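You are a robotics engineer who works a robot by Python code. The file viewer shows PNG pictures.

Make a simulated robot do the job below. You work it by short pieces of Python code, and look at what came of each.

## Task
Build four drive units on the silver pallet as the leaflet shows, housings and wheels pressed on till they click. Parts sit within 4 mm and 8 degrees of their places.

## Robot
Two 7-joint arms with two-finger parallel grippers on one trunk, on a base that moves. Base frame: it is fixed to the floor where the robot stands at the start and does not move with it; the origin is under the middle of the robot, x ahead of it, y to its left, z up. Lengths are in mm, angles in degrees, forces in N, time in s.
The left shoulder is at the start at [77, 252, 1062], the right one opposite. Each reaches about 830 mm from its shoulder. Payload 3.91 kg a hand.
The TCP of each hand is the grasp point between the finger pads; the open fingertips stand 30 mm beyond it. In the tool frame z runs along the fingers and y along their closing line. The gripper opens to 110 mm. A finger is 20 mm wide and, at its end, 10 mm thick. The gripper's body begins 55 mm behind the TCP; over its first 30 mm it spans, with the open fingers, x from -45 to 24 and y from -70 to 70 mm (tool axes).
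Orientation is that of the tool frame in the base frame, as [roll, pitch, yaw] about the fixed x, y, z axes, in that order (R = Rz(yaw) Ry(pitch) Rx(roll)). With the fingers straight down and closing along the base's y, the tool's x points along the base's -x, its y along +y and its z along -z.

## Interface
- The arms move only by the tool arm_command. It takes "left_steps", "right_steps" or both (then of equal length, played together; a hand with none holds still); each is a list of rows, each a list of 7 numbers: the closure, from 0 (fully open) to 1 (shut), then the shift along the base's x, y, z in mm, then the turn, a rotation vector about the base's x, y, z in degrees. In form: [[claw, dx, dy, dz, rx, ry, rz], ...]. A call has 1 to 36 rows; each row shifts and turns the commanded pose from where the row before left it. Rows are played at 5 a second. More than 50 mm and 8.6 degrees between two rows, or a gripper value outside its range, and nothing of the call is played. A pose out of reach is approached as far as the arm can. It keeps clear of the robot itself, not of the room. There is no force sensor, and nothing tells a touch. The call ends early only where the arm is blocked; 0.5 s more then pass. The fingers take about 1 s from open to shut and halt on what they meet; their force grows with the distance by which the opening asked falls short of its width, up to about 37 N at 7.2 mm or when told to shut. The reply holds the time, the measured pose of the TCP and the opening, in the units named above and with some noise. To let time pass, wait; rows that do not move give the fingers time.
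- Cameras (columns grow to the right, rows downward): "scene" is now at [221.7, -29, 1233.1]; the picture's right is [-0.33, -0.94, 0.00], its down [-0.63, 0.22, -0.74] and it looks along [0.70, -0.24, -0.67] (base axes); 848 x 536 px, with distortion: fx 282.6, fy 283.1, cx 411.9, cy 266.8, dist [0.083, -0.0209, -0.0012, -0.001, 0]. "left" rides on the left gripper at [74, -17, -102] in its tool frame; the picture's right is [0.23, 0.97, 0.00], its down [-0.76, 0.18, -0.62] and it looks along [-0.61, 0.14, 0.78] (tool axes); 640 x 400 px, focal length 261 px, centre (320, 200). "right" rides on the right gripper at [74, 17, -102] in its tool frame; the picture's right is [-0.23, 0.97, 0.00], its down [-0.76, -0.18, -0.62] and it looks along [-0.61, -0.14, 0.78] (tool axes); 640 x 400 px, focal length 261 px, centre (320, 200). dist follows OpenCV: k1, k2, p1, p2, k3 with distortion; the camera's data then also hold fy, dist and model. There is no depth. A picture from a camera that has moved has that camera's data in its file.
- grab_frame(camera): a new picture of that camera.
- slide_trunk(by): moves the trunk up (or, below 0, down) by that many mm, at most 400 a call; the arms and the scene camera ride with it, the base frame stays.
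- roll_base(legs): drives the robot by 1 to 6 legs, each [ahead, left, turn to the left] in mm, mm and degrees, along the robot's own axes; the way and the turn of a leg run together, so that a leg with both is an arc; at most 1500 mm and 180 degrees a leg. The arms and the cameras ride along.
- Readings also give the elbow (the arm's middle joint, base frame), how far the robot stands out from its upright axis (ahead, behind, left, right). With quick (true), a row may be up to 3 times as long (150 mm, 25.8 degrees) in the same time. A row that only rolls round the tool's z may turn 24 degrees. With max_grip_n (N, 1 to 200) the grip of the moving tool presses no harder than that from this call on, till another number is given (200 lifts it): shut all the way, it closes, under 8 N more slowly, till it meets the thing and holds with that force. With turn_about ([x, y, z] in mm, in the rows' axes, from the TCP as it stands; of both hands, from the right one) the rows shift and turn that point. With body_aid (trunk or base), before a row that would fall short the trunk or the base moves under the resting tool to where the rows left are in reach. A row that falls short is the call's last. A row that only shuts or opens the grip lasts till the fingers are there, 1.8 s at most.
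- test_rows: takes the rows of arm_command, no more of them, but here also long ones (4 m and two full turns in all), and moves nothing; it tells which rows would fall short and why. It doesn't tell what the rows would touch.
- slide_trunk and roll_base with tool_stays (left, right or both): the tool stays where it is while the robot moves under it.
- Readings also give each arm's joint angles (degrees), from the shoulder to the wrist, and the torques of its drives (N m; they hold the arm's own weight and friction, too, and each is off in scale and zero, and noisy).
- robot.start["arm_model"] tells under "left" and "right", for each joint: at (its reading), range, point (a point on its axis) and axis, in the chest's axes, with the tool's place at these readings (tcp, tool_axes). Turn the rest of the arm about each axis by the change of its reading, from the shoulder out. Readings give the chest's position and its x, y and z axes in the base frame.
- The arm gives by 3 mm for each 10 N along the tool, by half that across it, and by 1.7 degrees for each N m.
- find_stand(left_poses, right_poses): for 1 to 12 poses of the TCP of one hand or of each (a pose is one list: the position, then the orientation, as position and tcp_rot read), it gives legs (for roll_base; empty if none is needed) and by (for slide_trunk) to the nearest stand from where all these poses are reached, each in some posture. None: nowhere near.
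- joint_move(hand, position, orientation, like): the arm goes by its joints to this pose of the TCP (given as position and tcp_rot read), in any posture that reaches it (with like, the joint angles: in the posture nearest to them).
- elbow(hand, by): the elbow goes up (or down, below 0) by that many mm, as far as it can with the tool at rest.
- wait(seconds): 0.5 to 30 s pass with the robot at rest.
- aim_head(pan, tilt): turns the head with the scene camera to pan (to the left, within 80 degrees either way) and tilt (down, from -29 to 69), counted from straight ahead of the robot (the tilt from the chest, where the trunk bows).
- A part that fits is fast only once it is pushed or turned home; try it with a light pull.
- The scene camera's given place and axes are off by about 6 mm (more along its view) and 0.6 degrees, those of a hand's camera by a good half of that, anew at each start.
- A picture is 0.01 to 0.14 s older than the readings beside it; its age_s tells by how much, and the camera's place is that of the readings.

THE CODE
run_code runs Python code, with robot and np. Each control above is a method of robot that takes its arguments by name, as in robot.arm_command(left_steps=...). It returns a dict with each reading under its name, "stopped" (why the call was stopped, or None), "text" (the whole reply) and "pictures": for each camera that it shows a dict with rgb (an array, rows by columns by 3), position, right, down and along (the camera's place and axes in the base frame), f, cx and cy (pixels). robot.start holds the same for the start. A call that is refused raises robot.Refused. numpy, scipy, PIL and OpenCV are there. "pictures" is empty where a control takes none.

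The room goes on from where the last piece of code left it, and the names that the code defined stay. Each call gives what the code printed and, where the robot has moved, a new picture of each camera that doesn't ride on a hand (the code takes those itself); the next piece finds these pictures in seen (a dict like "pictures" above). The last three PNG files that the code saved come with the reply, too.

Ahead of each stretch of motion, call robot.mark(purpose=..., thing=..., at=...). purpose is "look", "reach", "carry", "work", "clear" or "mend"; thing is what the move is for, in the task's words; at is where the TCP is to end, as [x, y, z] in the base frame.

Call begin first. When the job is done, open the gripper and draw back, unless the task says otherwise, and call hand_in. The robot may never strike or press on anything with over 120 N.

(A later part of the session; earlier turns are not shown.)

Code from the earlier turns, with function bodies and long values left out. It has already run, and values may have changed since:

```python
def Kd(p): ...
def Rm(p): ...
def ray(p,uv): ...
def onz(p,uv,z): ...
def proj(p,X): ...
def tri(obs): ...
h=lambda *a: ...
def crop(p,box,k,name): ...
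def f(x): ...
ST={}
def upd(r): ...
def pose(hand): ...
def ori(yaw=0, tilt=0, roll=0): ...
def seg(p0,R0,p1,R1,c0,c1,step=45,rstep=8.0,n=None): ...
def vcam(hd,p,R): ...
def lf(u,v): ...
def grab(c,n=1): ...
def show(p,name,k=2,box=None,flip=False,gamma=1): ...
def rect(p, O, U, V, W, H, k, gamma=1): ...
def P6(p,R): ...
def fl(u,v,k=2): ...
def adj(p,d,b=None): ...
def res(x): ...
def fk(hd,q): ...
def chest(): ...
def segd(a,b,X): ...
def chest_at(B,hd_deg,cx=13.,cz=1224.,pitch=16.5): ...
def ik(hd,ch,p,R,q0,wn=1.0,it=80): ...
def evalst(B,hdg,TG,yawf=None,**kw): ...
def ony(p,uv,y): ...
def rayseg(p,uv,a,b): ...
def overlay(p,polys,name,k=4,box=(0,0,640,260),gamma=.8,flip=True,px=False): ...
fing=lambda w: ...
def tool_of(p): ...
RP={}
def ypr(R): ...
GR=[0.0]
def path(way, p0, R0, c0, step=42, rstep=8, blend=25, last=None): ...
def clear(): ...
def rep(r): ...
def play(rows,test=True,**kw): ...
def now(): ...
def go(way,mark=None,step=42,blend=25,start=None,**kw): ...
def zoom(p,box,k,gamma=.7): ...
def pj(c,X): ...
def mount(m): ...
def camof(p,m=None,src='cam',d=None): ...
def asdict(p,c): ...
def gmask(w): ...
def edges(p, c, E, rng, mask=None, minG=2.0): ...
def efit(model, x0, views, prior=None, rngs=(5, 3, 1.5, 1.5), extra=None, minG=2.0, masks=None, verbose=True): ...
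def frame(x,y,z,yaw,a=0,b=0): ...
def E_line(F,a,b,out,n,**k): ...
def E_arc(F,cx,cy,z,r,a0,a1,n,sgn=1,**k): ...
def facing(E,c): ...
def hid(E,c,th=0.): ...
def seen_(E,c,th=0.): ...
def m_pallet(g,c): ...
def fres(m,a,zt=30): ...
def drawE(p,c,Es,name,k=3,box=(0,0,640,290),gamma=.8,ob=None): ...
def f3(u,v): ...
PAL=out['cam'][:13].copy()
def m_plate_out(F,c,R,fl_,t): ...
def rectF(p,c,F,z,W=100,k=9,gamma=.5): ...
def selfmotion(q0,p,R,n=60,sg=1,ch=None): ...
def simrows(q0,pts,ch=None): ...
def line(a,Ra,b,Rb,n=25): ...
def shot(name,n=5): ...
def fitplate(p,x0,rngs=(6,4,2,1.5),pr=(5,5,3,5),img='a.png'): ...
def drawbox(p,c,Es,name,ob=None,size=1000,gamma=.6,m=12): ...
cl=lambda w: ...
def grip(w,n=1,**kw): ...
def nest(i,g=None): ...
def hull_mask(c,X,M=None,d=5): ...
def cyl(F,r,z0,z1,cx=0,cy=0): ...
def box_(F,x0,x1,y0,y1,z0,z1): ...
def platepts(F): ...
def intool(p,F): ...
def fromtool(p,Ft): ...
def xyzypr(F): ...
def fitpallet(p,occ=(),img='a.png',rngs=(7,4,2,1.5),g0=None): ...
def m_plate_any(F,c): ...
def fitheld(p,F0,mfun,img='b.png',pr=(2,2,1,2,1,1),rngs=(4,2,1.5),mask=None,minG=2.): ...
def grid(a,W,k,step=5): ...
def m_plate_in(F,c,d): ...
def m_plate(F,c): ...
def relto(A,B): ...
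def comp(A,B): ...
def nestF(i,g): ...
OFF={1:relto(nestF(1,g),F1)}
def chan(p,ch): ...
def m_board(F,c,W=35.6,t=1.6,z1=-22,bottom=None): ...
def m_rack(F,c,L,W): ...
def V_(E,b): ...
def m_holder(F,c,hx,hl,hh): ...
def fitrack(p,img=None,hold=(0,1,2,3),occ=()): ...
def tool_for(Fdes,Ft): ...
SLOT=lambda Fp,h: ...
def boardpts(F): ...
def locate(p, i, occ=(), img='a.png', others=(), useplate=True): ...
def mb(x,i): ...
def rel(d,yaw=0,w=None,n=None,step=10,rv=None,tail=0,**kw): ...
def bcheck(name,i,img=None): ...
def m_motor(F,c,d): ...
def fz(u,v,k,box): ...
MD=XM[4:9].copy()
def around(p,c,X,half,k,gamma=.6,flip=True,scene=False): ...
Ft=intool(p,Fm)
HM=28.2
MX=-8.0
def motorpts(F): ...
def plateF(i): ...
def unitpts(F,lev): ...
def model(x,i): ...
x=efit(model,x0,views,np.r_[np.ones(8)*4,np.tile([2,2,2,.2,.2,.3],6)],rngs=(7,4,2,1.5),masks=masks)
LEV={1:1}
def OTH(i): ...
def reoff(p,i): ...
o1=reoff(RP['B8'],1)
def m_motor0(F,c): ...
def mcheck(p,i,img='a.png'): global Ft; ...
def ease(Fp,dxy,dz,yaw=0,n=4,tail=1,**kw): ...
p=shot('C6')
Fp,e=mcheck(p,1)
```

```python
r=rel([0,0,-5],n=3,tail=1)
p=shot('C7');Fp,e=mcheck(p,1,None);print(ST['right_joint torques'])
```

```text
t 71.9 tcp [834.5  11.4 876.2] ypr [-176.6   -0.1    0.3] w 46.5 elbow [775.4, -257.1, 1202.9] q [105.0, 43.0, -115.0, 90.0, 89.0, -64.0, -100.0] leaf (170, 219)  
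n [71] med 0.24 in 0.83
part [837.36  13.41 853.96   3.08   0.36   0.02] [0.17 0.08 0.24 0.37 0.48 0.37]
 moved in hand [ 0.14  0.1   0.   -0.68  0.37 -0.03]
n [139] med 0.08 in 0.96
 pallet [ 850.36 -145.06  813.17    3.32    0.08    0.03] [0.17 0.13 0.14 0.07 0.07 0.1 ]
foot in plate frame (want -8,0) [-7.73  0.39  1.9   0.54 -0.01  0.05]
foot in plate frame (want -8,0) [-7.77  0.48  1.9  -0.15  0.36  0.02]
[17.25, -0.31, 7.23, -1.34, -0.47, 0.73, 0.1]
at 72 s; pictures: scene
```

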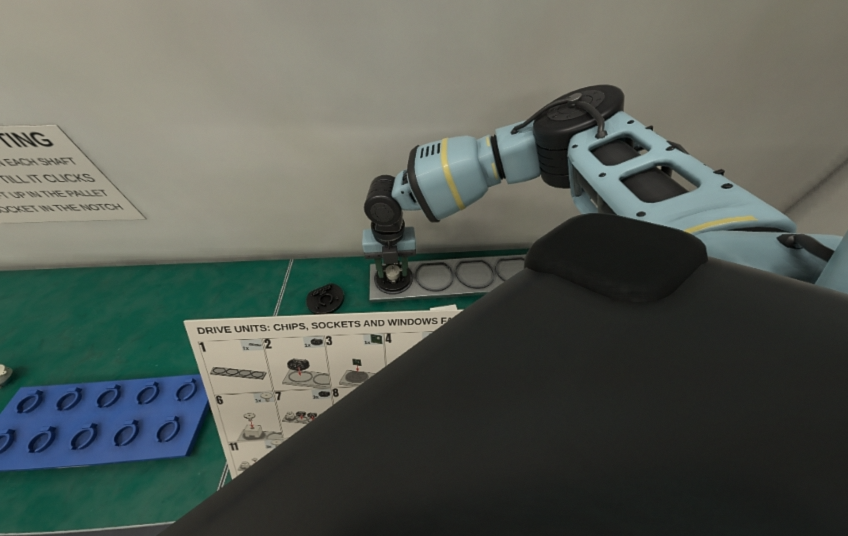

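```python
robot.mark(purpose='clear',thing='motor',at=[825,15,925])
r=play([[cl(60),0,0,1,0,0,0],[cl(60),0,0,1,0,0,0],[cl(62),0,0,0,0,0,0]],test=False)
p0,R0_=now()
r=go([(p0+[0,0,25],None),([815,15,925],ori(150),cl(80))],step=30,blend=8)
LEV[1]=2
p=shot('C8');show(p,'a.png',3,(0,0,640,290),True,.7)
Fp=locate(p,1,OTH(1),img=None,others=OTH(1),useplate=False)
Fm=fitheld(p,comp(Fp,frame(MX,0,HM+1.5,0)),m_motor0,'b.png',pr=(1.5,1.5,1.5,3,1.5,1.5),rngs=(3,2,1.5))
print(xyzypr(relto(Fp,Fm)))
```

```text
t 73.3 tcp [832.5  11.4 875.3] ypr [-176.5   -0.2    0.5] w 61.6 elbow [773.0, -260.8, 1201.8] q [105.0, 43.0, -115.0, 90.0, 89.0, -64.0, -100.0] leaf (168, 218)  
t 75.5 tcp [814.   13.1 925.4] ypr [149.8  -0.2  -0.2] w 79.7 elbow [771.6, -275.3, 1224.2] q [110.0, 45.0, -113.0, 98.0, 90.0, -69.0, -62.0] leaf (180, 223)  
n [100] med 0.13 in 0.98
 pallet [ 850.03 -145.4   813.9     3.32    0.08    0.03] [0.38 0.32 0.26 0.08 0.14 0.14]
n [78] med 0.16 in 1.00
part [836.86  13.   854.58   3.82   0.88   0.69] [0.13 0.16 0.51 0.32 0.68 0.62]
[-7.76  0.41 29.98  0.59  0.88  0.69]
at 76 s; pictures: scene, a.png, b.png
```

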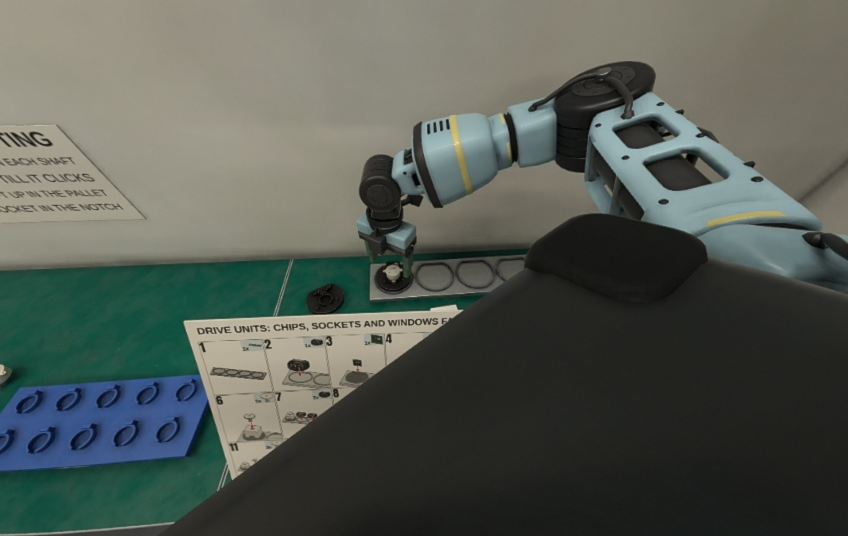

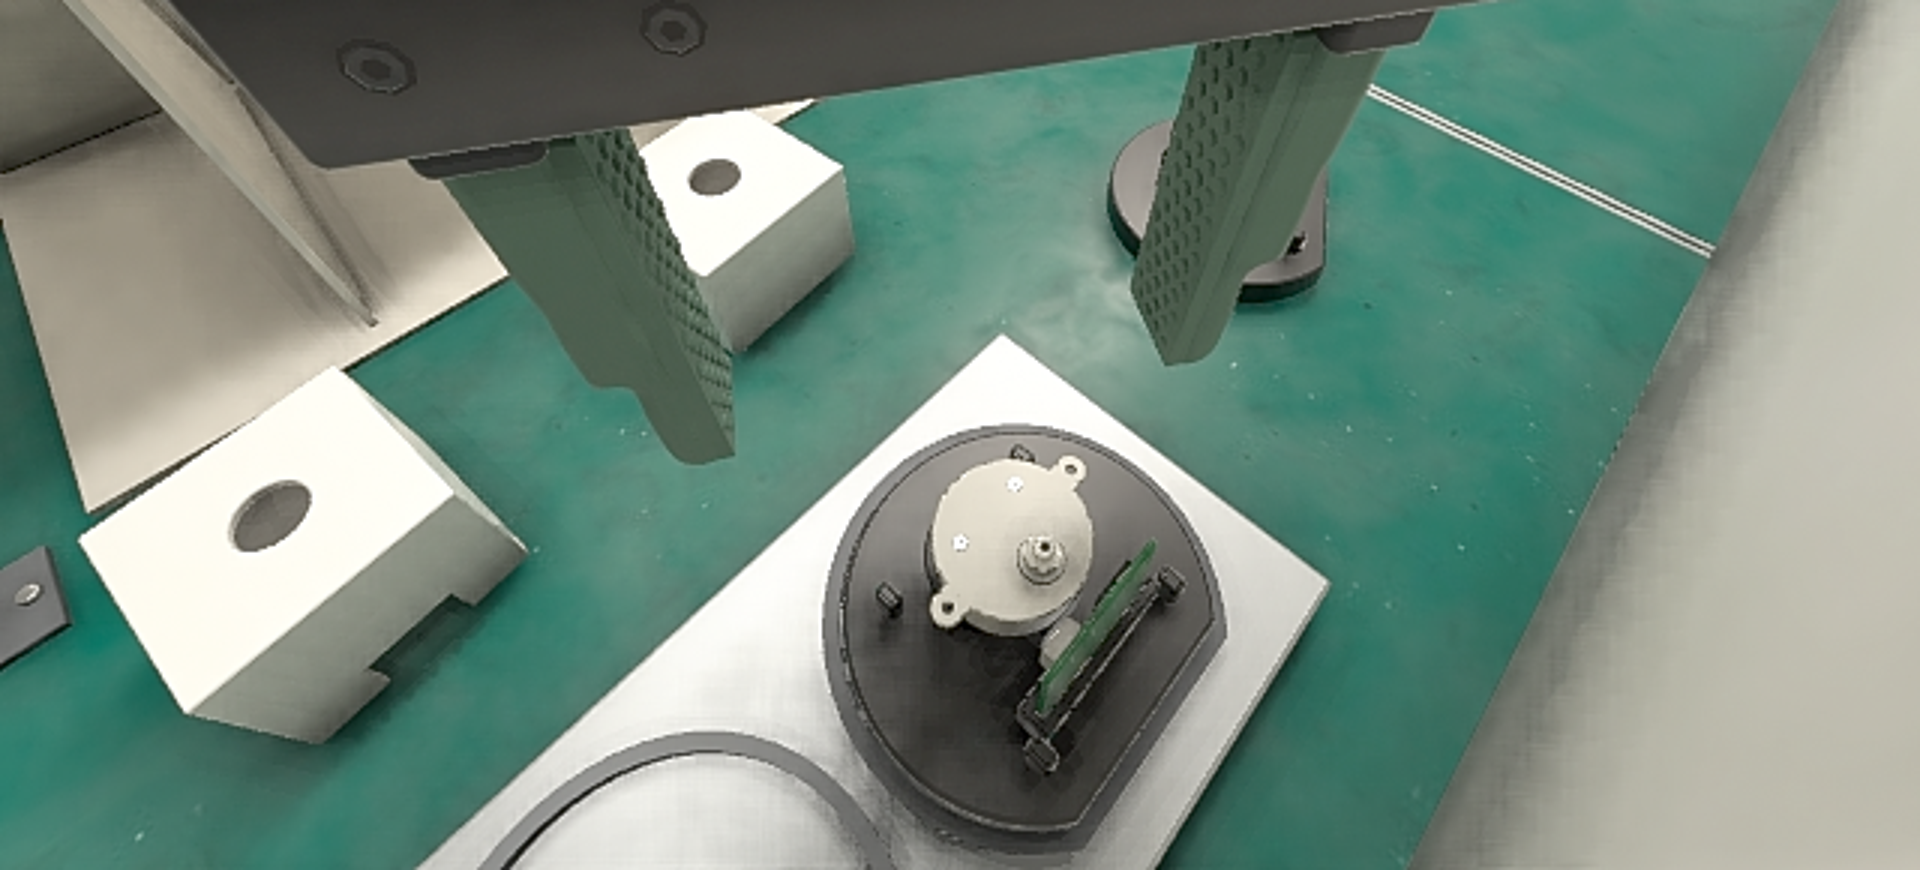

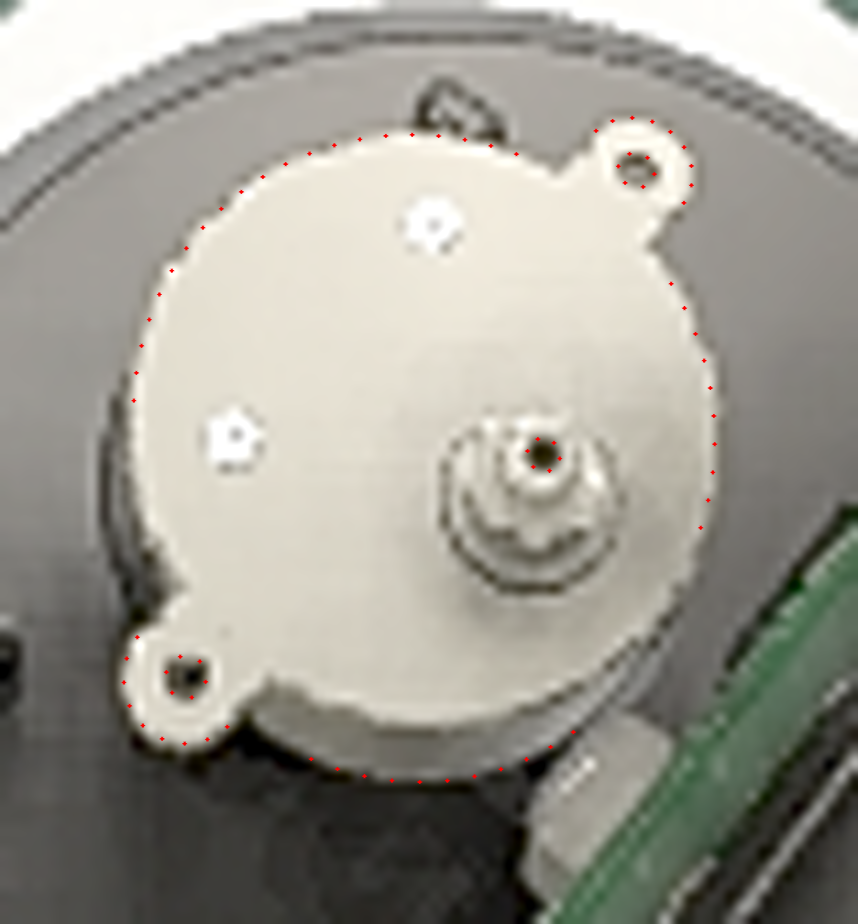

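```python
def m_house(F,c,d,pol=-1,ch='r',bottom=True,inner=False):
    a,b,H,rh,hx=d[:5];Es=[];cl_=F[1].T@(c[0]-F[0])
    S=[((1,0),a,b),((-1,0),a,b),((0,1),b,a),((0,-1),b,a)];vis={}
    for (nx,ny),h1,h2 in S:
        n=np.array([nx,ny,0.]);t=np.array([-ny,nx,0.]);v=cl_@n-h1;vis[(nx,ny)]=v
        Es.append(V_(E_line(F,n*h1-t*h2,n*h1+t*h2,n,20,pol=pol,ch=ch),v<-3))
        Eb=E_line(F,n*h1-t*h2-[0,0,H],n*h1+t*h2-[0,0,H],n,20,pol=pol,ch=ch);V_(Eb,v>12 and bottom)
        if nx==-1:Eb['vis']&=np.abs((np.arange(20)+1)/21*2-1)*h2>14
        Es.append(Eb)
        Es.append(V_(E_line(F,n*h1-t*h2,n*h1+t*h2,n,20,pol=0,ch='y',wt=.5),v>12 and inner))
    for sx in(1,-1):
        for sy in(1,-1):
            v1,v2=vis[(sx,0)],vis[(0,sy)]
            Es.append(V_(E_line(F,(sx*a,sy*b,0),(sx*a,sy*b,-H),(0,sy,0) if v1>v2 else (sx,0,0),8,pol=pol,ch=ch),max(v1,v2)>12 and min(v1,v2)<-3))
    Es.append(hid(E_arc(F,hx,0,0,rh,0,360,24,-1,pol=-1,ch='r'),c,0))
    return Es
c8=asdict(RP['C8'],camof(RP['C8']))
print('H3',[onz(c8,f3(*u),844).round(1) for u in[(80,540),(335,366),(453,495),(186,712),(270,515)]])
print('H4',[onz(c8,f3(*u),844).round(1) for u in[(706,274),(843,165),(752,112),(715,177)]])
views=[RP[k] for k in('C8','B1','R7','C4')]
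def model(x,i):
    c=camof(views[i],d=np.r_[x[12+3*i:15+3*i],0,0,0]);return c,m_house(frame(x[5],x[6],x[7],x[8]),c,x[:5])+(m_house(frame(x[9],x[10],x[7],x[11]),c,x[:5]) if i in(0,2) else [])
```

```text
H3 [array([ 690.1, -139.7,  844. ]), array([680.6, -82.5, 844. ]), array([737.4, -73.7, 844. ]), array([ 746.2, -130.5,  844. ]), array([ 713.2, -106.6,  844. ])]
H4 [array([720.9,   5.7, 844. ]), array([712.3,  62.5, 844. ]), array([670.1,  55.7, 844. ]), array([688.6,  29.1, 844. ])]
at 76 s; pictures: none, as the robot has not moved
```

```python
x=efit(model,np.r_[28.7,28.7,45,8,0,713.5,-106.6,844,189,688.6,29.6,8.6,np.zeros(12)],views,np.r_[2,2,4,2,2,4,4,4,4,4,4,4,.2,.2,.2,np.ones(9)*1.2],rngs=(7,5,3,2,1.5))
print(x,efit.sd);XH=x.copy();HD=x[:5].copy()
c,Es=model(x,0);drawE(views[0],c,Es,'a.png',5,(330,30,640,270),.9,efit.ob[0])
r=go([([740,22,925],ori(115),cl(76)),([692,29,905],ori(98.6),cl(76))],('reach','housing'),step=32,blend=15)
p=shot('D1');Fh=fitheld(p,frame(x[9],x[10],x[7],x[11]),lambda F,c:m_house(F,c,HD),'b.png',pr=(3,3,3,3,.2,.2),rngs=(6,3,2,1.5));print(now()[0])
```

```text
n [154, 67, 138, 16] med 0.07 in 0.95
[  29.31   29.49   43.18    8.44   -0.11  711.16 -107.45  841.74  189.33
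  686.29   29.99    8.58   -0.03    0.07    0.02    0.66   -1.39    0.97
    0.51   -0.64   -1.31    0.34   -0.28   -0.11] [0.14 0.1  0.33 0.12 0.17 0.46 0.26 0.55 0.13 0.52 0.31 0.37 0.19 0.19
 0.19 0.7  0.61 0.45 0.42 0.58 0.8  0.75 0.62 0.84]
t 77.5 tcp [691.8  28.6 905.3] ypr [98.9 -0.3 -0.2] w 76.7 elbow [773.4, -244.0, 1213.4] q [108.0, 40.0, -115.0, 115.0, 80.0, -68.0, 14.0] leaf (170, 101)  
n [107] med 0.13 in 1.00
part [684.72  31.05 841.53   8.69  -0.01   0.01] [0.07 0.14 0.24 0.19 0.17 0.16]
[691.23  30.68 903.62]
at 78 s; pictures: scene, a.png, b.png
```

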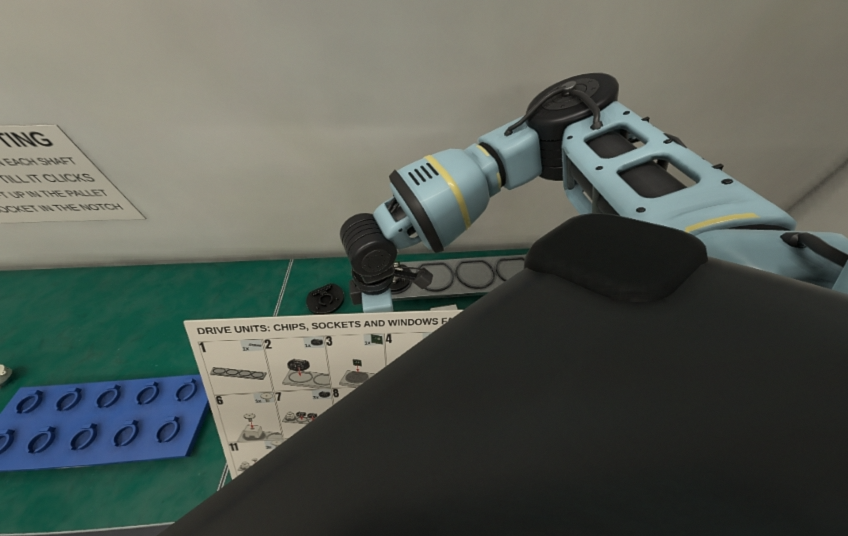

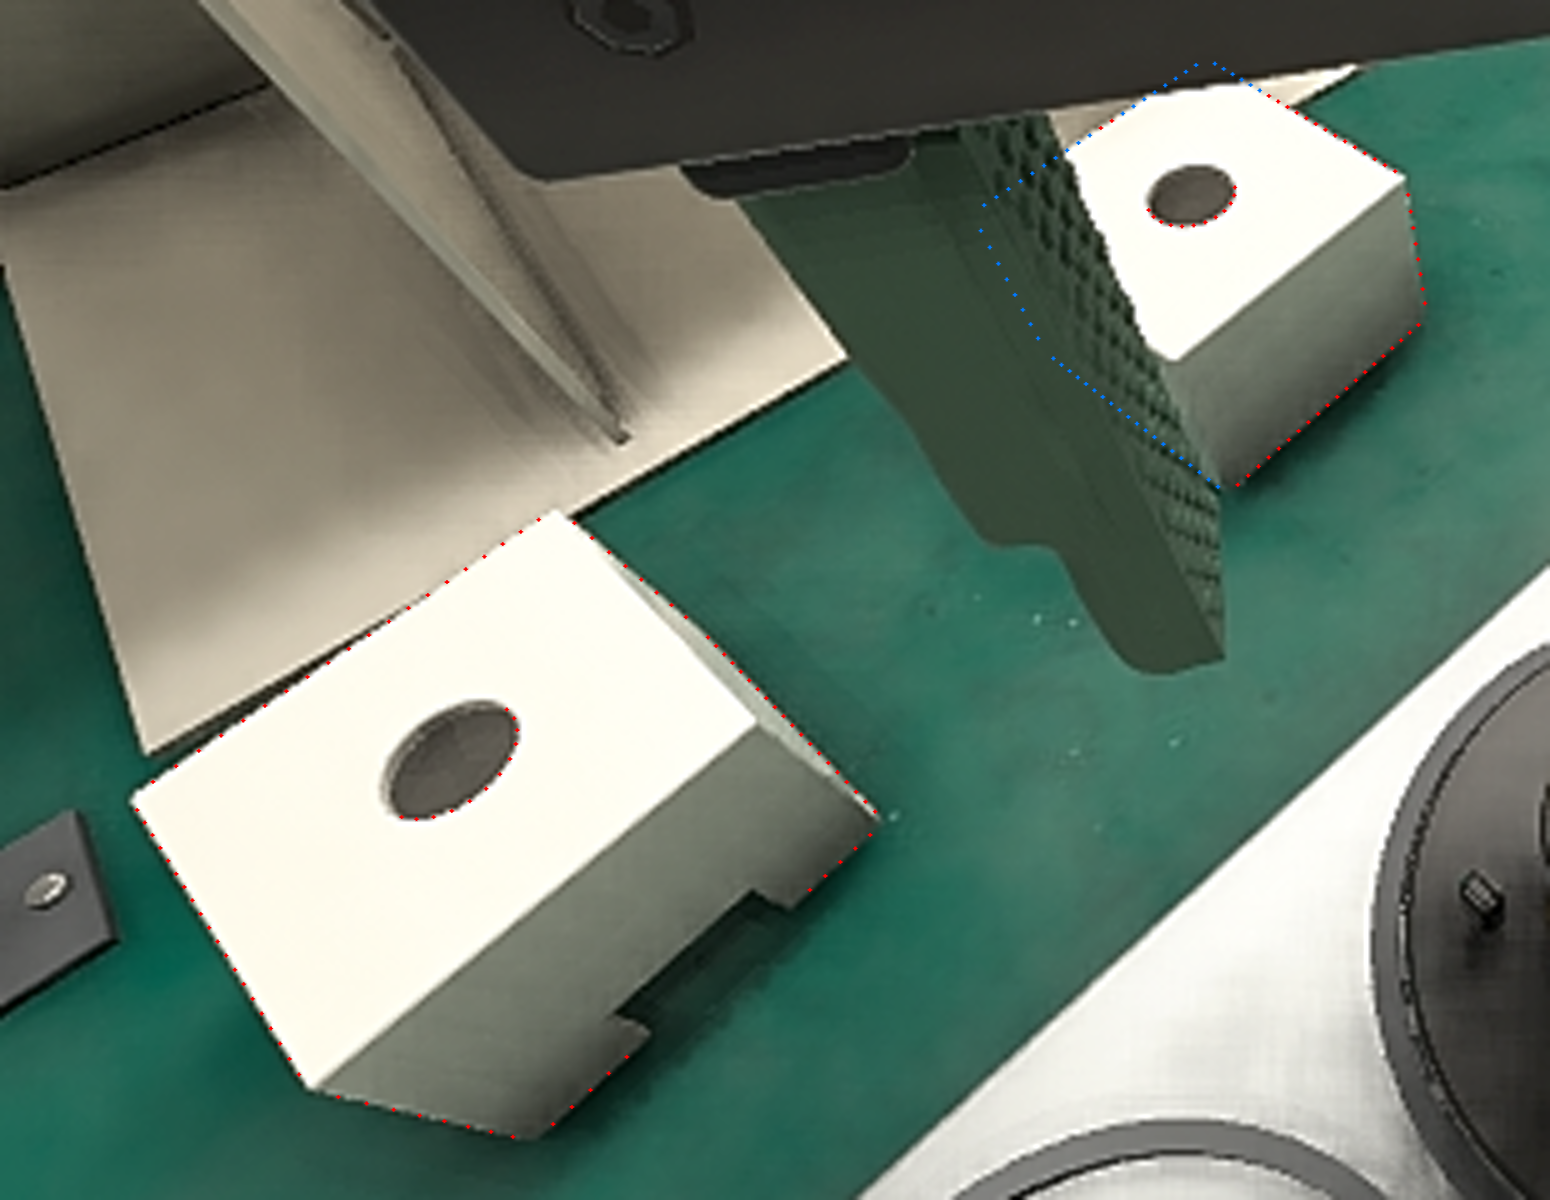

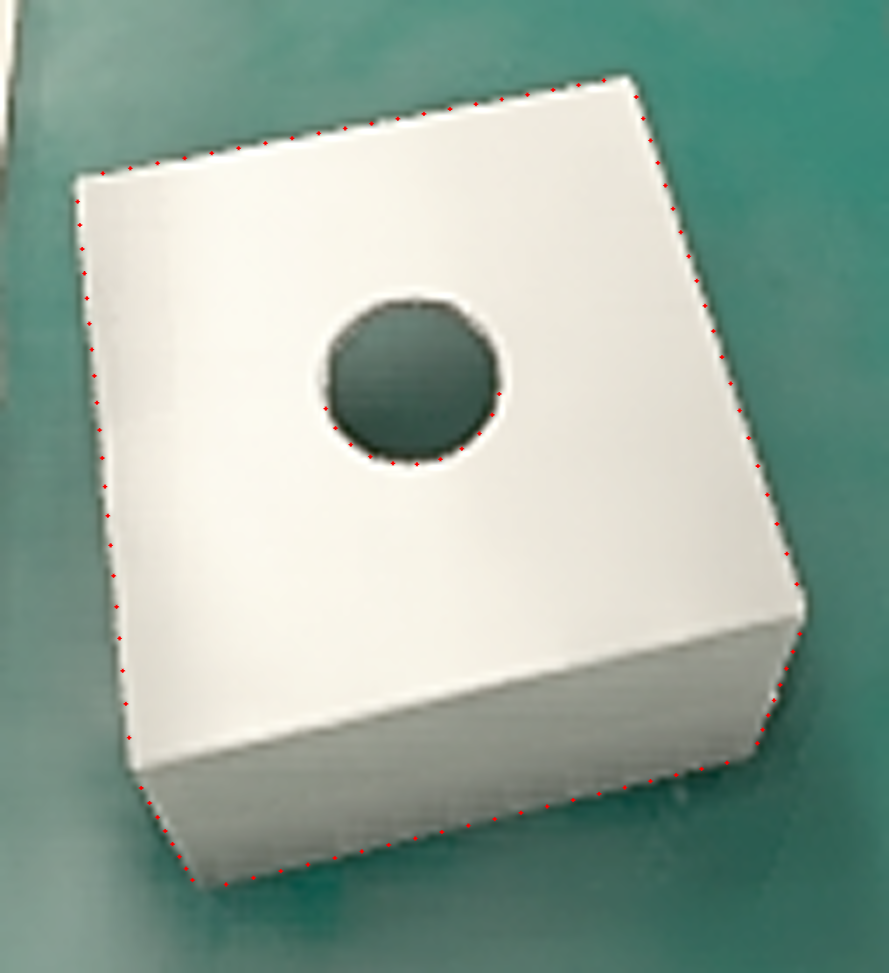

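```python
r=go([([685,31,878],ori(98.7),cl(72)),([684.7,31,847],ori(98.7),cl(68))],step=22,blend=8)
r=grip(48)
NOM=np.zeros((400,640),np.uint8)
p=shot('D2');Fh=fitheld(p,Fh,lambda F,c:m_house(F,c,HD,inner=True),'a.png',pr=(3,3,3,3,.3,.3),rngs=(5,3,2,1.5));Ft=intool(p,Fh);print(xyzypr(Ft))
p0,R0_=now()
r=go([(p0+[5,0,45],None),([790,20,925],ori(96))],('carry','housing'),step=36,blend=15)
S=grab('scene',6);show(S,'b.png',12,(350,225,440,305),False,.7)
```

```text
t 79.1 tcp [685.2  30.2 846.7] ypr [98.3  0.1  0.1] w 68.2 elbow [773.8, -231.2, 1180.1] q [101.0, 38.0, -118.0, 111.0, 74.0, -63.0, 16.0] leaf (152, 97)  
t 79.7 tcp [685.2  30.2 846.7] ypr [98.3  0.1  0. ] w 58.8 elbow [773.8, -231.2, 1180.1] q [101.0, 38.0, -118.0, 111.0, 74.0, -63.0, 16.0] leaf (152, 97)  
n [94] med 0.10 in 0.99
part [685.78  30.36 840.43   8.2   -0.05  -0.03] [0.08 0.1  0.16 0.19 0.21 0.13]
[  0.15  -0.12   4.51 -89.82   0.12 179.76]
t 81.3 tcp [790.9  18.1 930.5] ypr [95.8  0.1  0. ] w 58.8 elbow [776.4, -270.7, 1225.6] q [111.0, 45.0, -112.0, 102.0, 89.0, -70.0, -3.0] leaf (180, 205)
at 81 s; pictures: scene, a.png, b.png
```

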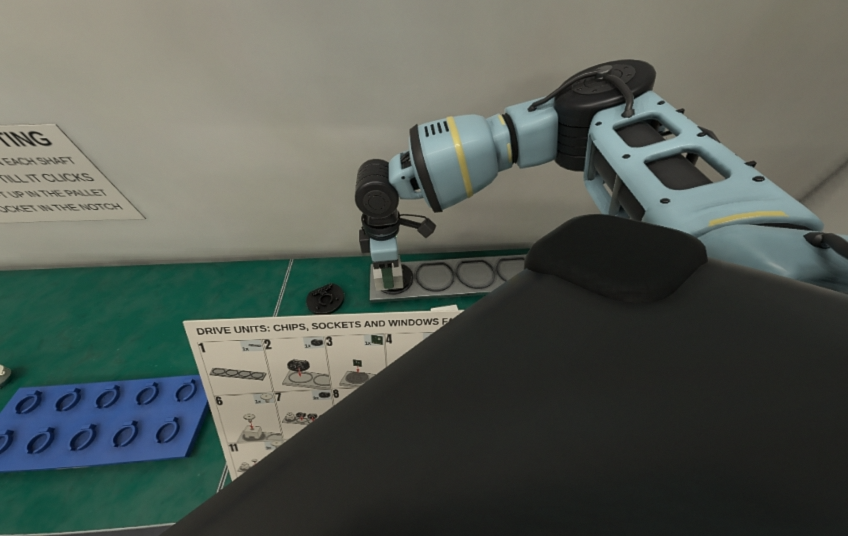

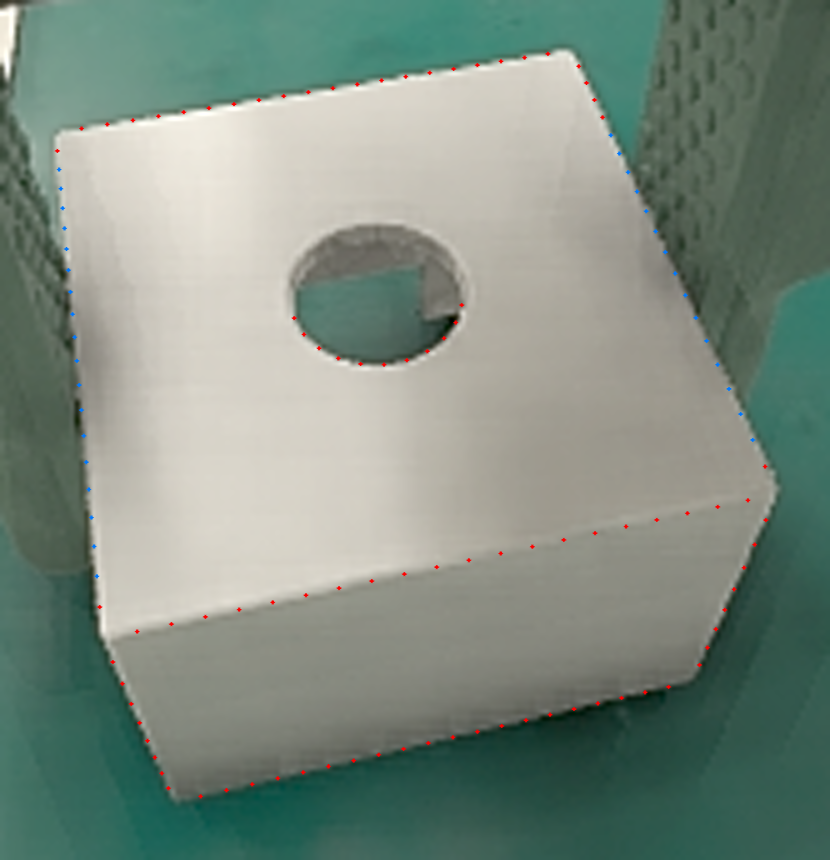

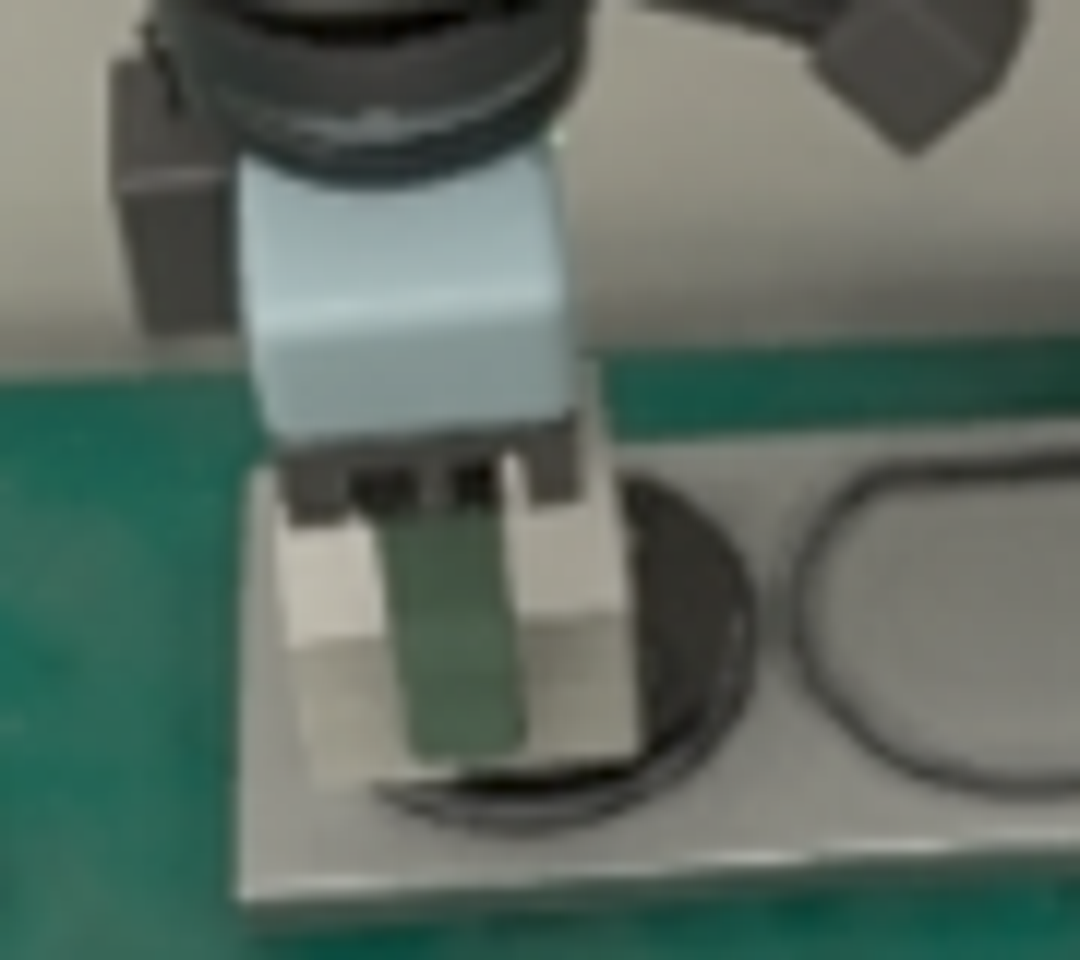

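```python
Ft=comp(Ft,frame(0,0,0,-90));HH=43.2
def housepts(F): return box_(F,-29.6,29.6,-29.6,29.6,-HH,0)
tp,tR=tool_for(comp(plateF(1),frame(0,0,HH+46,0)),Ft);print(tp,ypr(tR))
r=go([([825,14,930],ori(150)),(tp,tR)],('carry','housing'),blend=12,step=36)
def m_house0(F,c): return m_house(F,c,HD,pol=0,ch='y',inner=True)
def hcheck(p,i,img='a.png',refit=True):
    F0=fromtool(p,Ft);Fh=F0
    if refit:
        Fh=fitheld(p,F0,m_house0,None,pr=(.5,.5,.5,.5,.7,.5),rngs=(2,1.5,1.2),mask=NOM);print(' moved in hand',xyzypr(relto(F0,Fh)))
    Fp=locate(p,i,[housepts(Fh)]+OTH(i),img=None,others=OTH(i)+[housepts(Fh)],useplate=False)
    for F in(F0,Fh):
        e=xyzypr(relto(Fp,comp(F,frame(0,0,-HH,0))));print('rim in plate frame',e)
    if img:
        c=camof(p);drawE(p,c,m_house0(Fh,c)+m_plate_any(Fp,c)[0::2],img,5,(170,50,490,250),.7)
    print('torque',ST['right_joint torques'])
    return Fp,e
p=shot('D3');Fp,e=hcheck(p,1)
```

```text
[845.53  12.34 918.75] [-176.49    0.24    0.11]
t 84.2 tcp [843.4  10.9 916.3] ypr [-176.5    0.5    0.2] w 58.8 elbow [772.6, -268.0, 1213.1] q [108.0, 45.0, -112.0, 91.0, 91.0, -70.0, -102.0] leaf (175, 232)  
n [121] med 0.16 in 0.97
part [843.67  12.08 911.54   3.57  -0.14  -0.1 ] [0.11 0.06 0.12 0.15 0.17 0.23]
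 moved in hand [-0.14  0.09  0.05  0.08 -0.33 -0.05]
n [143] med 0.07 in 0.98
 pallet [ 849.34 -146.23  813.75    3.5     0.01    0.05] [0.24 0.19 0.21 0.08 0.09 0.11]
rim in plate frame [ 0.21 -0.24 43.83  0.09  0.19 -0.04]
rim in plate frame [ 0.32 -0.19 43.89  0.17 -0.14 -0.1 ]
torque [18.87, 0.35, 8.03, -0.53, -0.02, 0.12, 0.12]
at 84 s; pictures: scene, a.png
```

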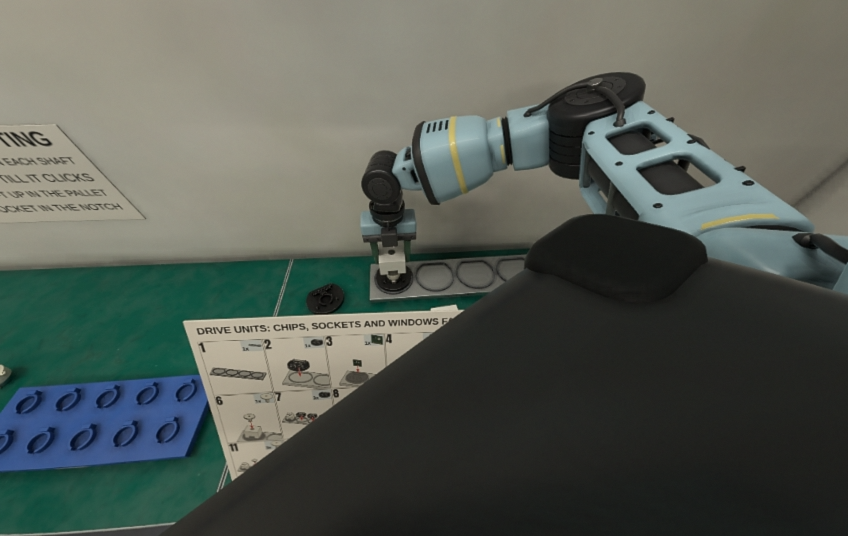

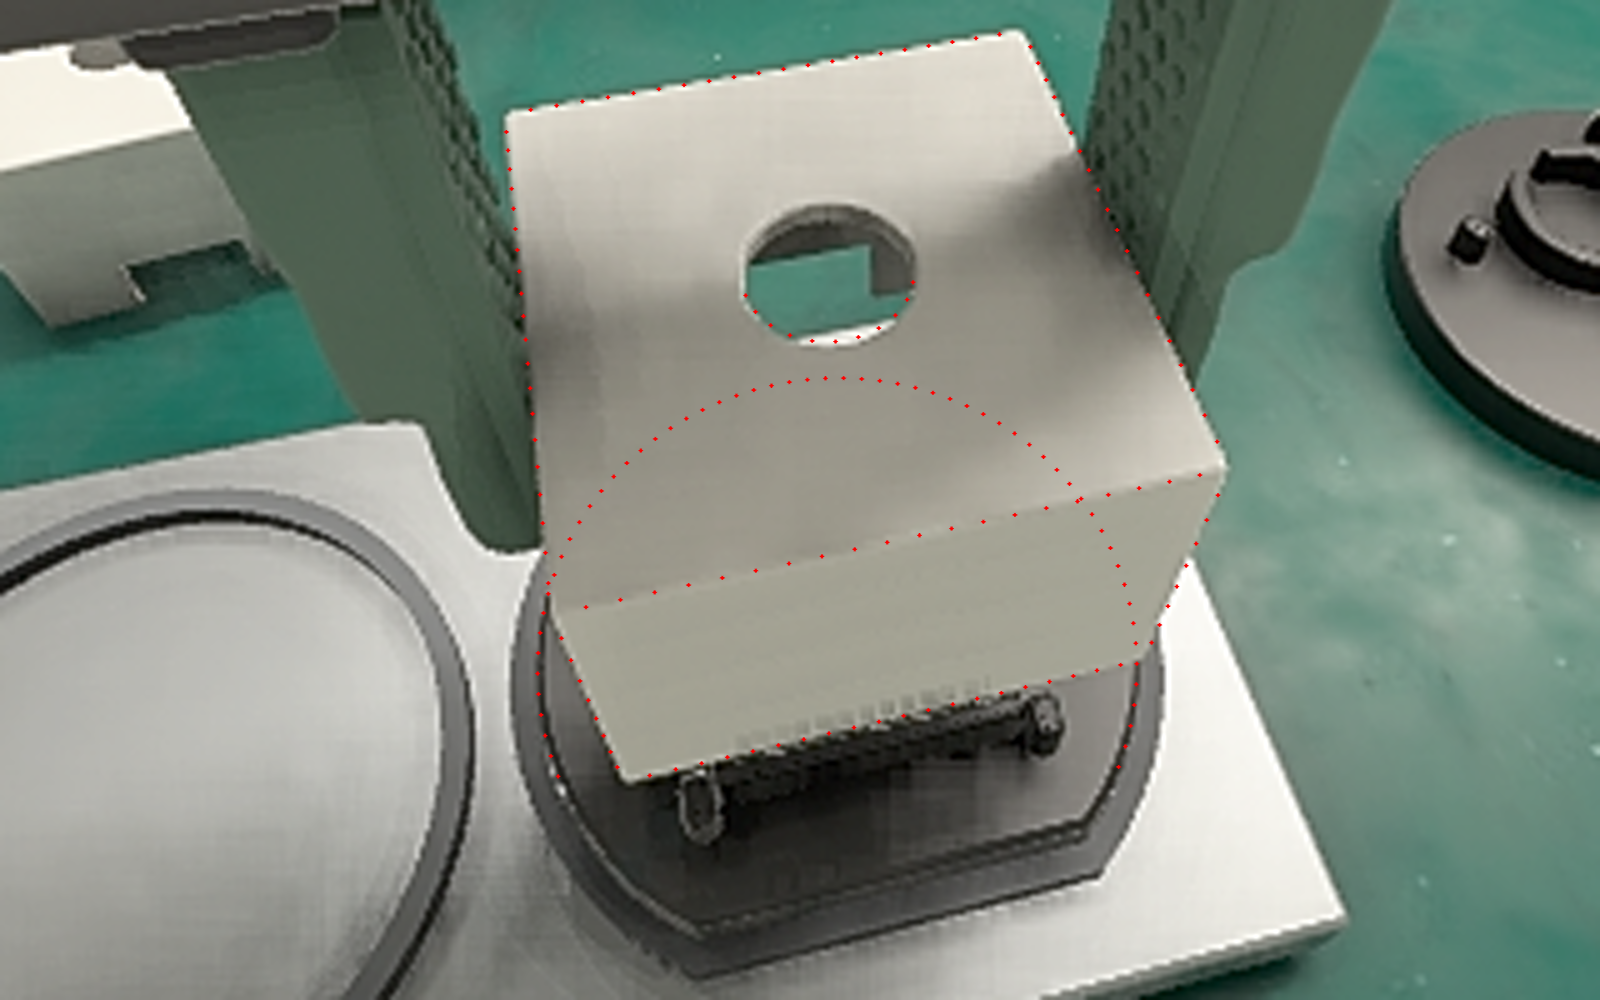

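```python
r=rel([-.3,.3,-30],n=4,tail=1)
p=shot('D4');Fp,e=hcheck(p,1)
Fh=fromtool(p,Ft);Fp2=locate(p,1,[housepts(Fh)],img='b.png',others=[housepts(Fh)]);print(xyzypr(relto(Fp2,comp(Fh,frame(0,0,-HH,0)))))
```

```text
t 85.4 tcp [843.9  12.1 886. ] ypr [-176.6    0.5    0.2] w 58.8 elbow [774.6, -259.1, 1203.7] q [105.0, 43.0, -113.0, 88.0, 90.0, -66.0, -102.0] leaf (169, 223)  
n [126] med 0.19 in 0.98
part [845.25  13.45 881.01   3.43  -0.18  -0.1 ] [0.11 0.06 0.13 0.14 0.18 0.23]
 moved in hand [-0.06  0.06  0.08  0.03 -0.33 -0.03]
n [131] med 0.09 in 0.98
 pallet [ 850.72 -145.74  812.03    3.43    0.03    0.08] [0.18 0.14 0.18 0.07 0.08 0.1 ]
rim in plate frame [ 0.2   0.64 15.    0.06  0.15 -0.07]
rim in plate frame [ 0.39  0.68 15.08  0.09 -0.18 -0.1 ]
torque [18.01, 0.46, 7.72, -0.61, -0.04, 0.2, 0.09]
n [131] med 0.09 in 0.98
 pallet [ 850.72 -145.74  812.03    3.43    0.03    0.08] [0.18 0.14 0.18 0.07 0.08 0.1 ]
n [9] med 0.15 in 1.00
 plate [845.18  12.82 822.74   3.33] moved [0.15 0.15 0.01 0.  ] [0.34 0.14 0.15 1.  ]
[ 0.04  0.51 14.99  0.06  0.15 -0.07]
at 85 s; pictures: scene, a.png, b.png
```

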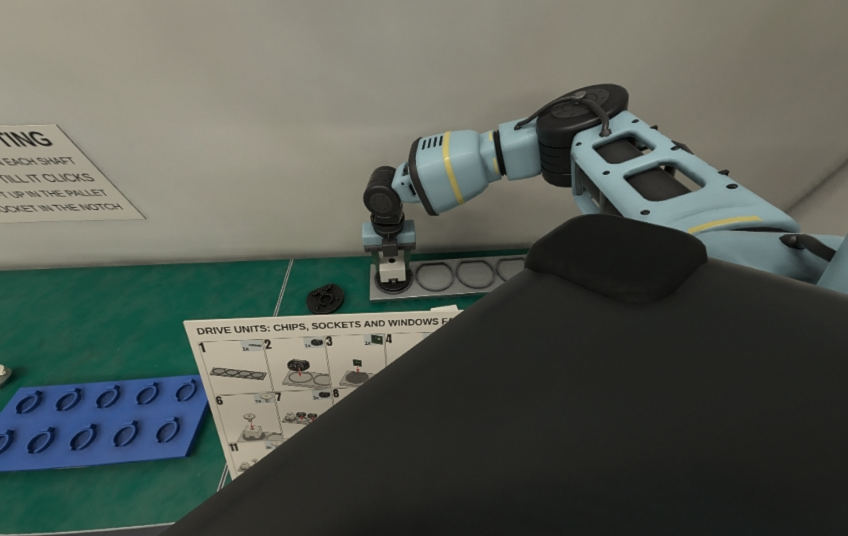

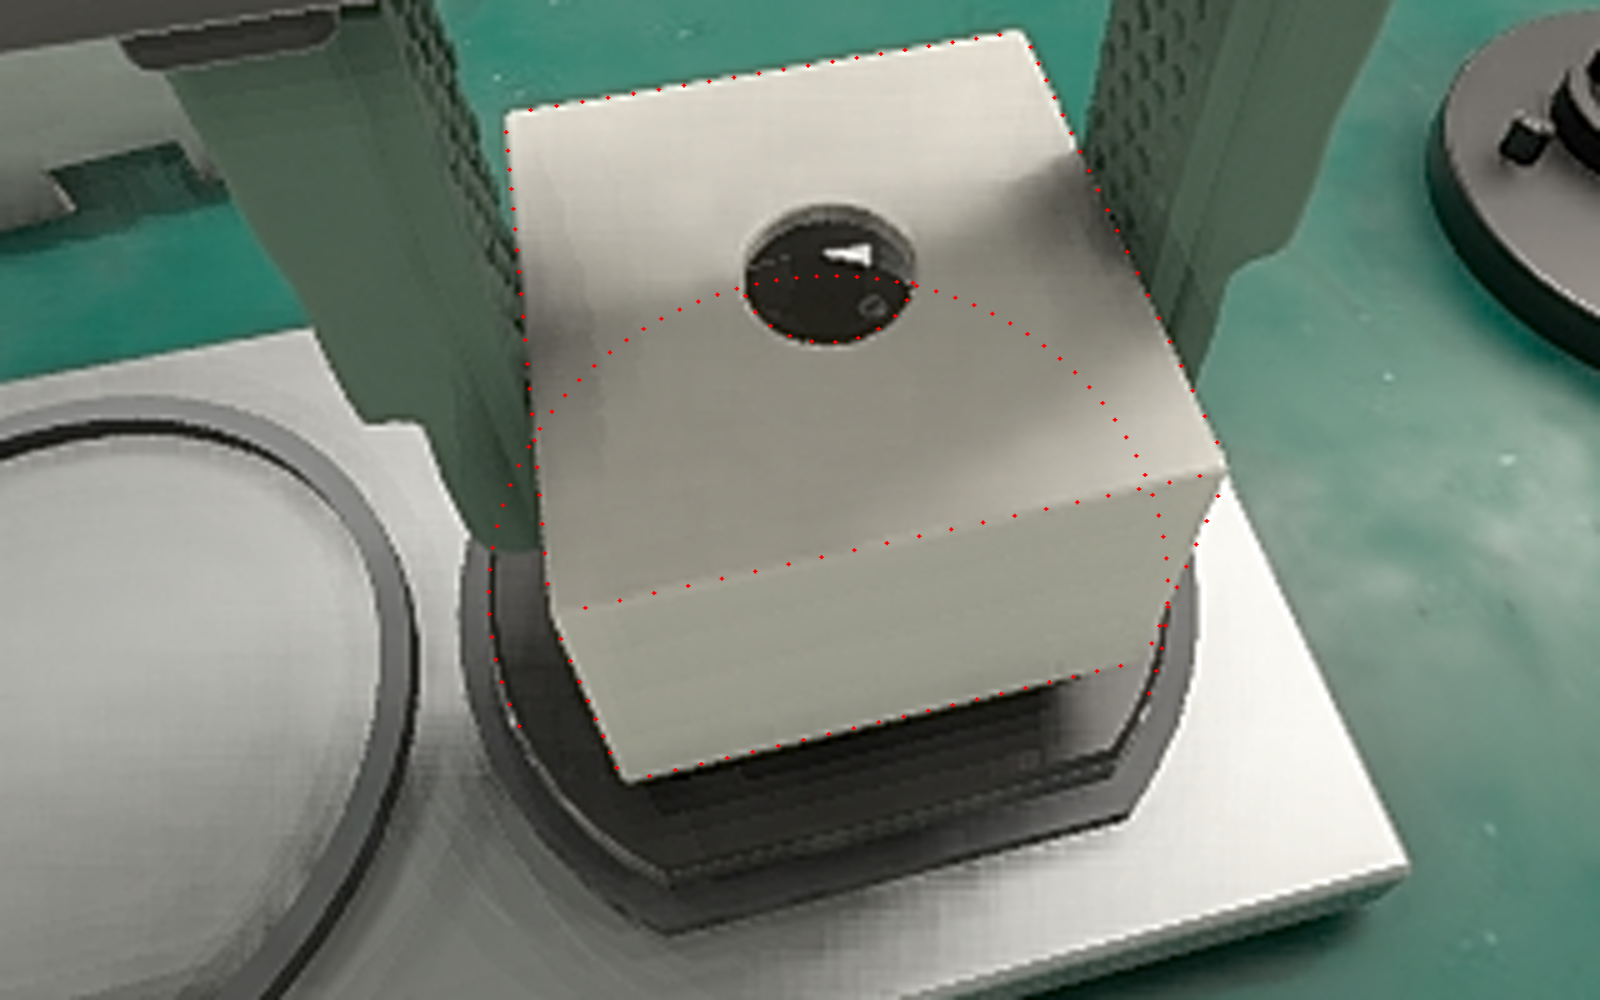

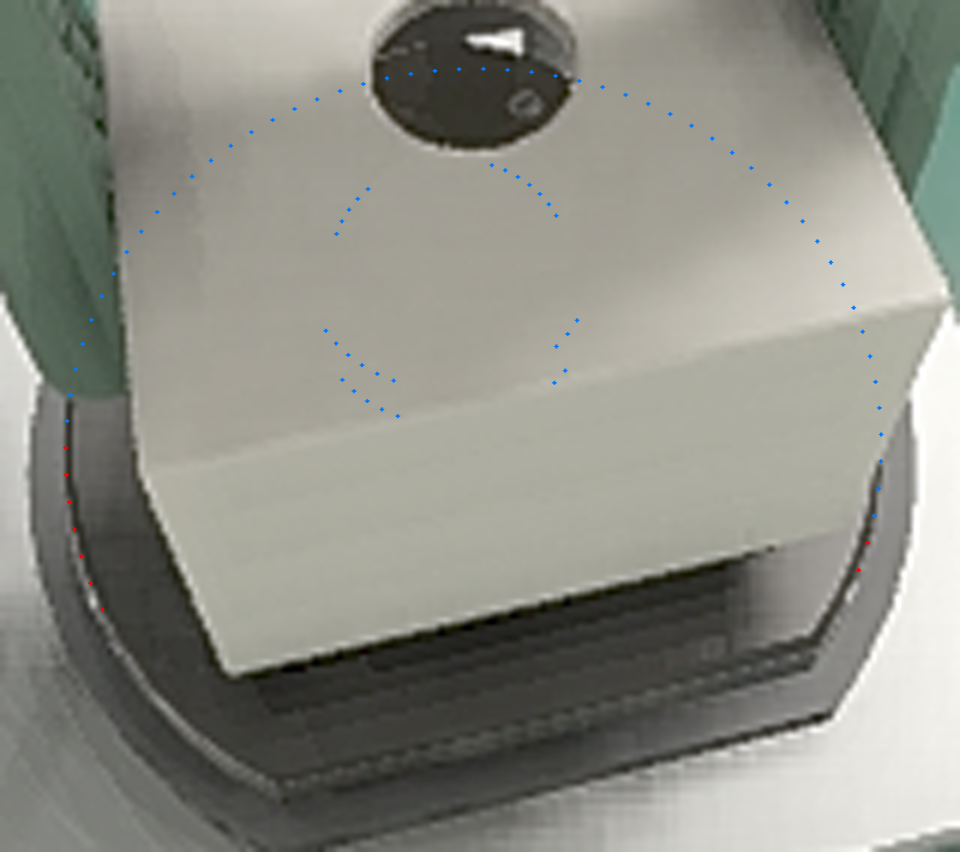

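```python
r=ease(Fp,[-.2,-.5],-10,n=5)
p=shot('D5');Fp,e=hcheck(p,1,None)
```

```text
t 87.0 tcp [841.9  10.8 876.2] ypr [-176.6    0.5    0.2] w 58.8 elbow [774.2, -259.8, 1193.7] q [104.0, 43.0, -113.0, 88.0, 89.0, -65.0, -102.0] leaf (166, 219)  
n [123] med 0.19 in 0.95
part [841.7   12.19 870.9    3.42  -0.16  -0.21] [0.11 0.06 0.13 0.15 0.18 0.24]
 moved in hand [-0.03  0.06  0.1   0.04 -0.31 -0.04]
n [122] med 0.09 in 0.93
 pallet [ 848.85 -146.58  813.56    3.42    0.12    0.07] [0.18 0.13 0.16 0.1  0.07 0.11]
rim in plate frame [-1.53  0.25  3.34  0.05  0.14 -0.17]
rim in plate frame [-1.33  0.28  3.44  0.09 -0.16 -0.21]
torque [18.85, 0.69, 7.83, -0.37, 0.09, 0.06, 0.11]
at 87 s; pictures: scene
```

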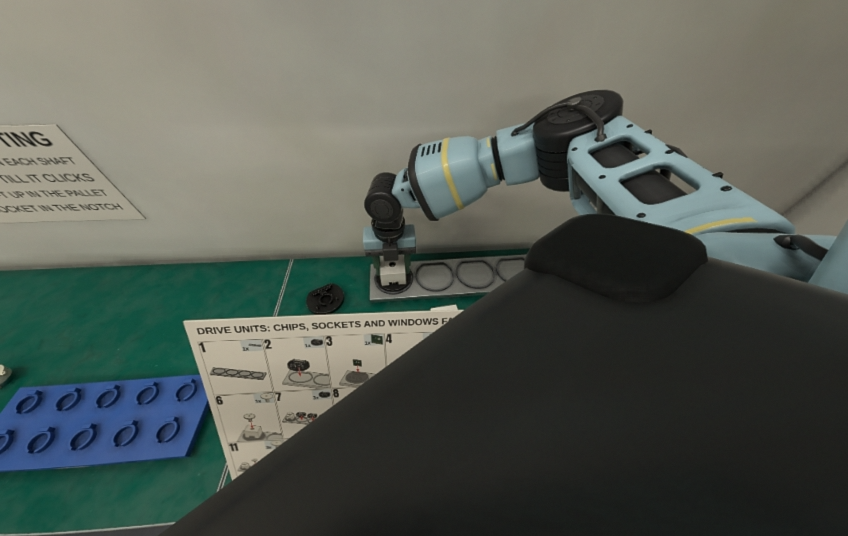

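```python
robot.mark(purpose='work',thing='housing',at=[843,11,872])
r=rel([.7,-.1,-9],n=4,tail=1)
p=shot('D6');Fp,e=hcheck(p,1)
```

```text
t 88.0 tcp [842.8  12.  873.4] ypr [-176.5    0.3    0.1] w 58.8 elbow [772.5, -255.2, 1193.3] q [104.0, 43.0, -113.0, 87.0, 89.0, -65.0, -102.0] leaf (165, 218)  
n [125] med 0.20 in 0.94
part [843.25  13.94 869.77   3.34  -0.2    0.02] [0.12 0.06 0.13 0.15 0.18 0.23]
 moved in hand [-0.    0.06  0.1   0.04 -0.27 -0.05]
n [124] med 0.08 in 0.98
 pallet [ 849.57 -144.86  813.59    3.36    0.05    0.04] [0.17 0.13 0.15 0.08 0.07 0.11]
rim in plate frame [-0.84  0.41  2.18  0.03  0.07  0.07]
rim in plate frame [-0.64  0.43  2.28  0.07 -0.2   0.02]
torque [12.47, 0.49, 3.88, -1.01, -0.44, 0.66, 0.13]
at 88 s; pictures: scene, a.png
```

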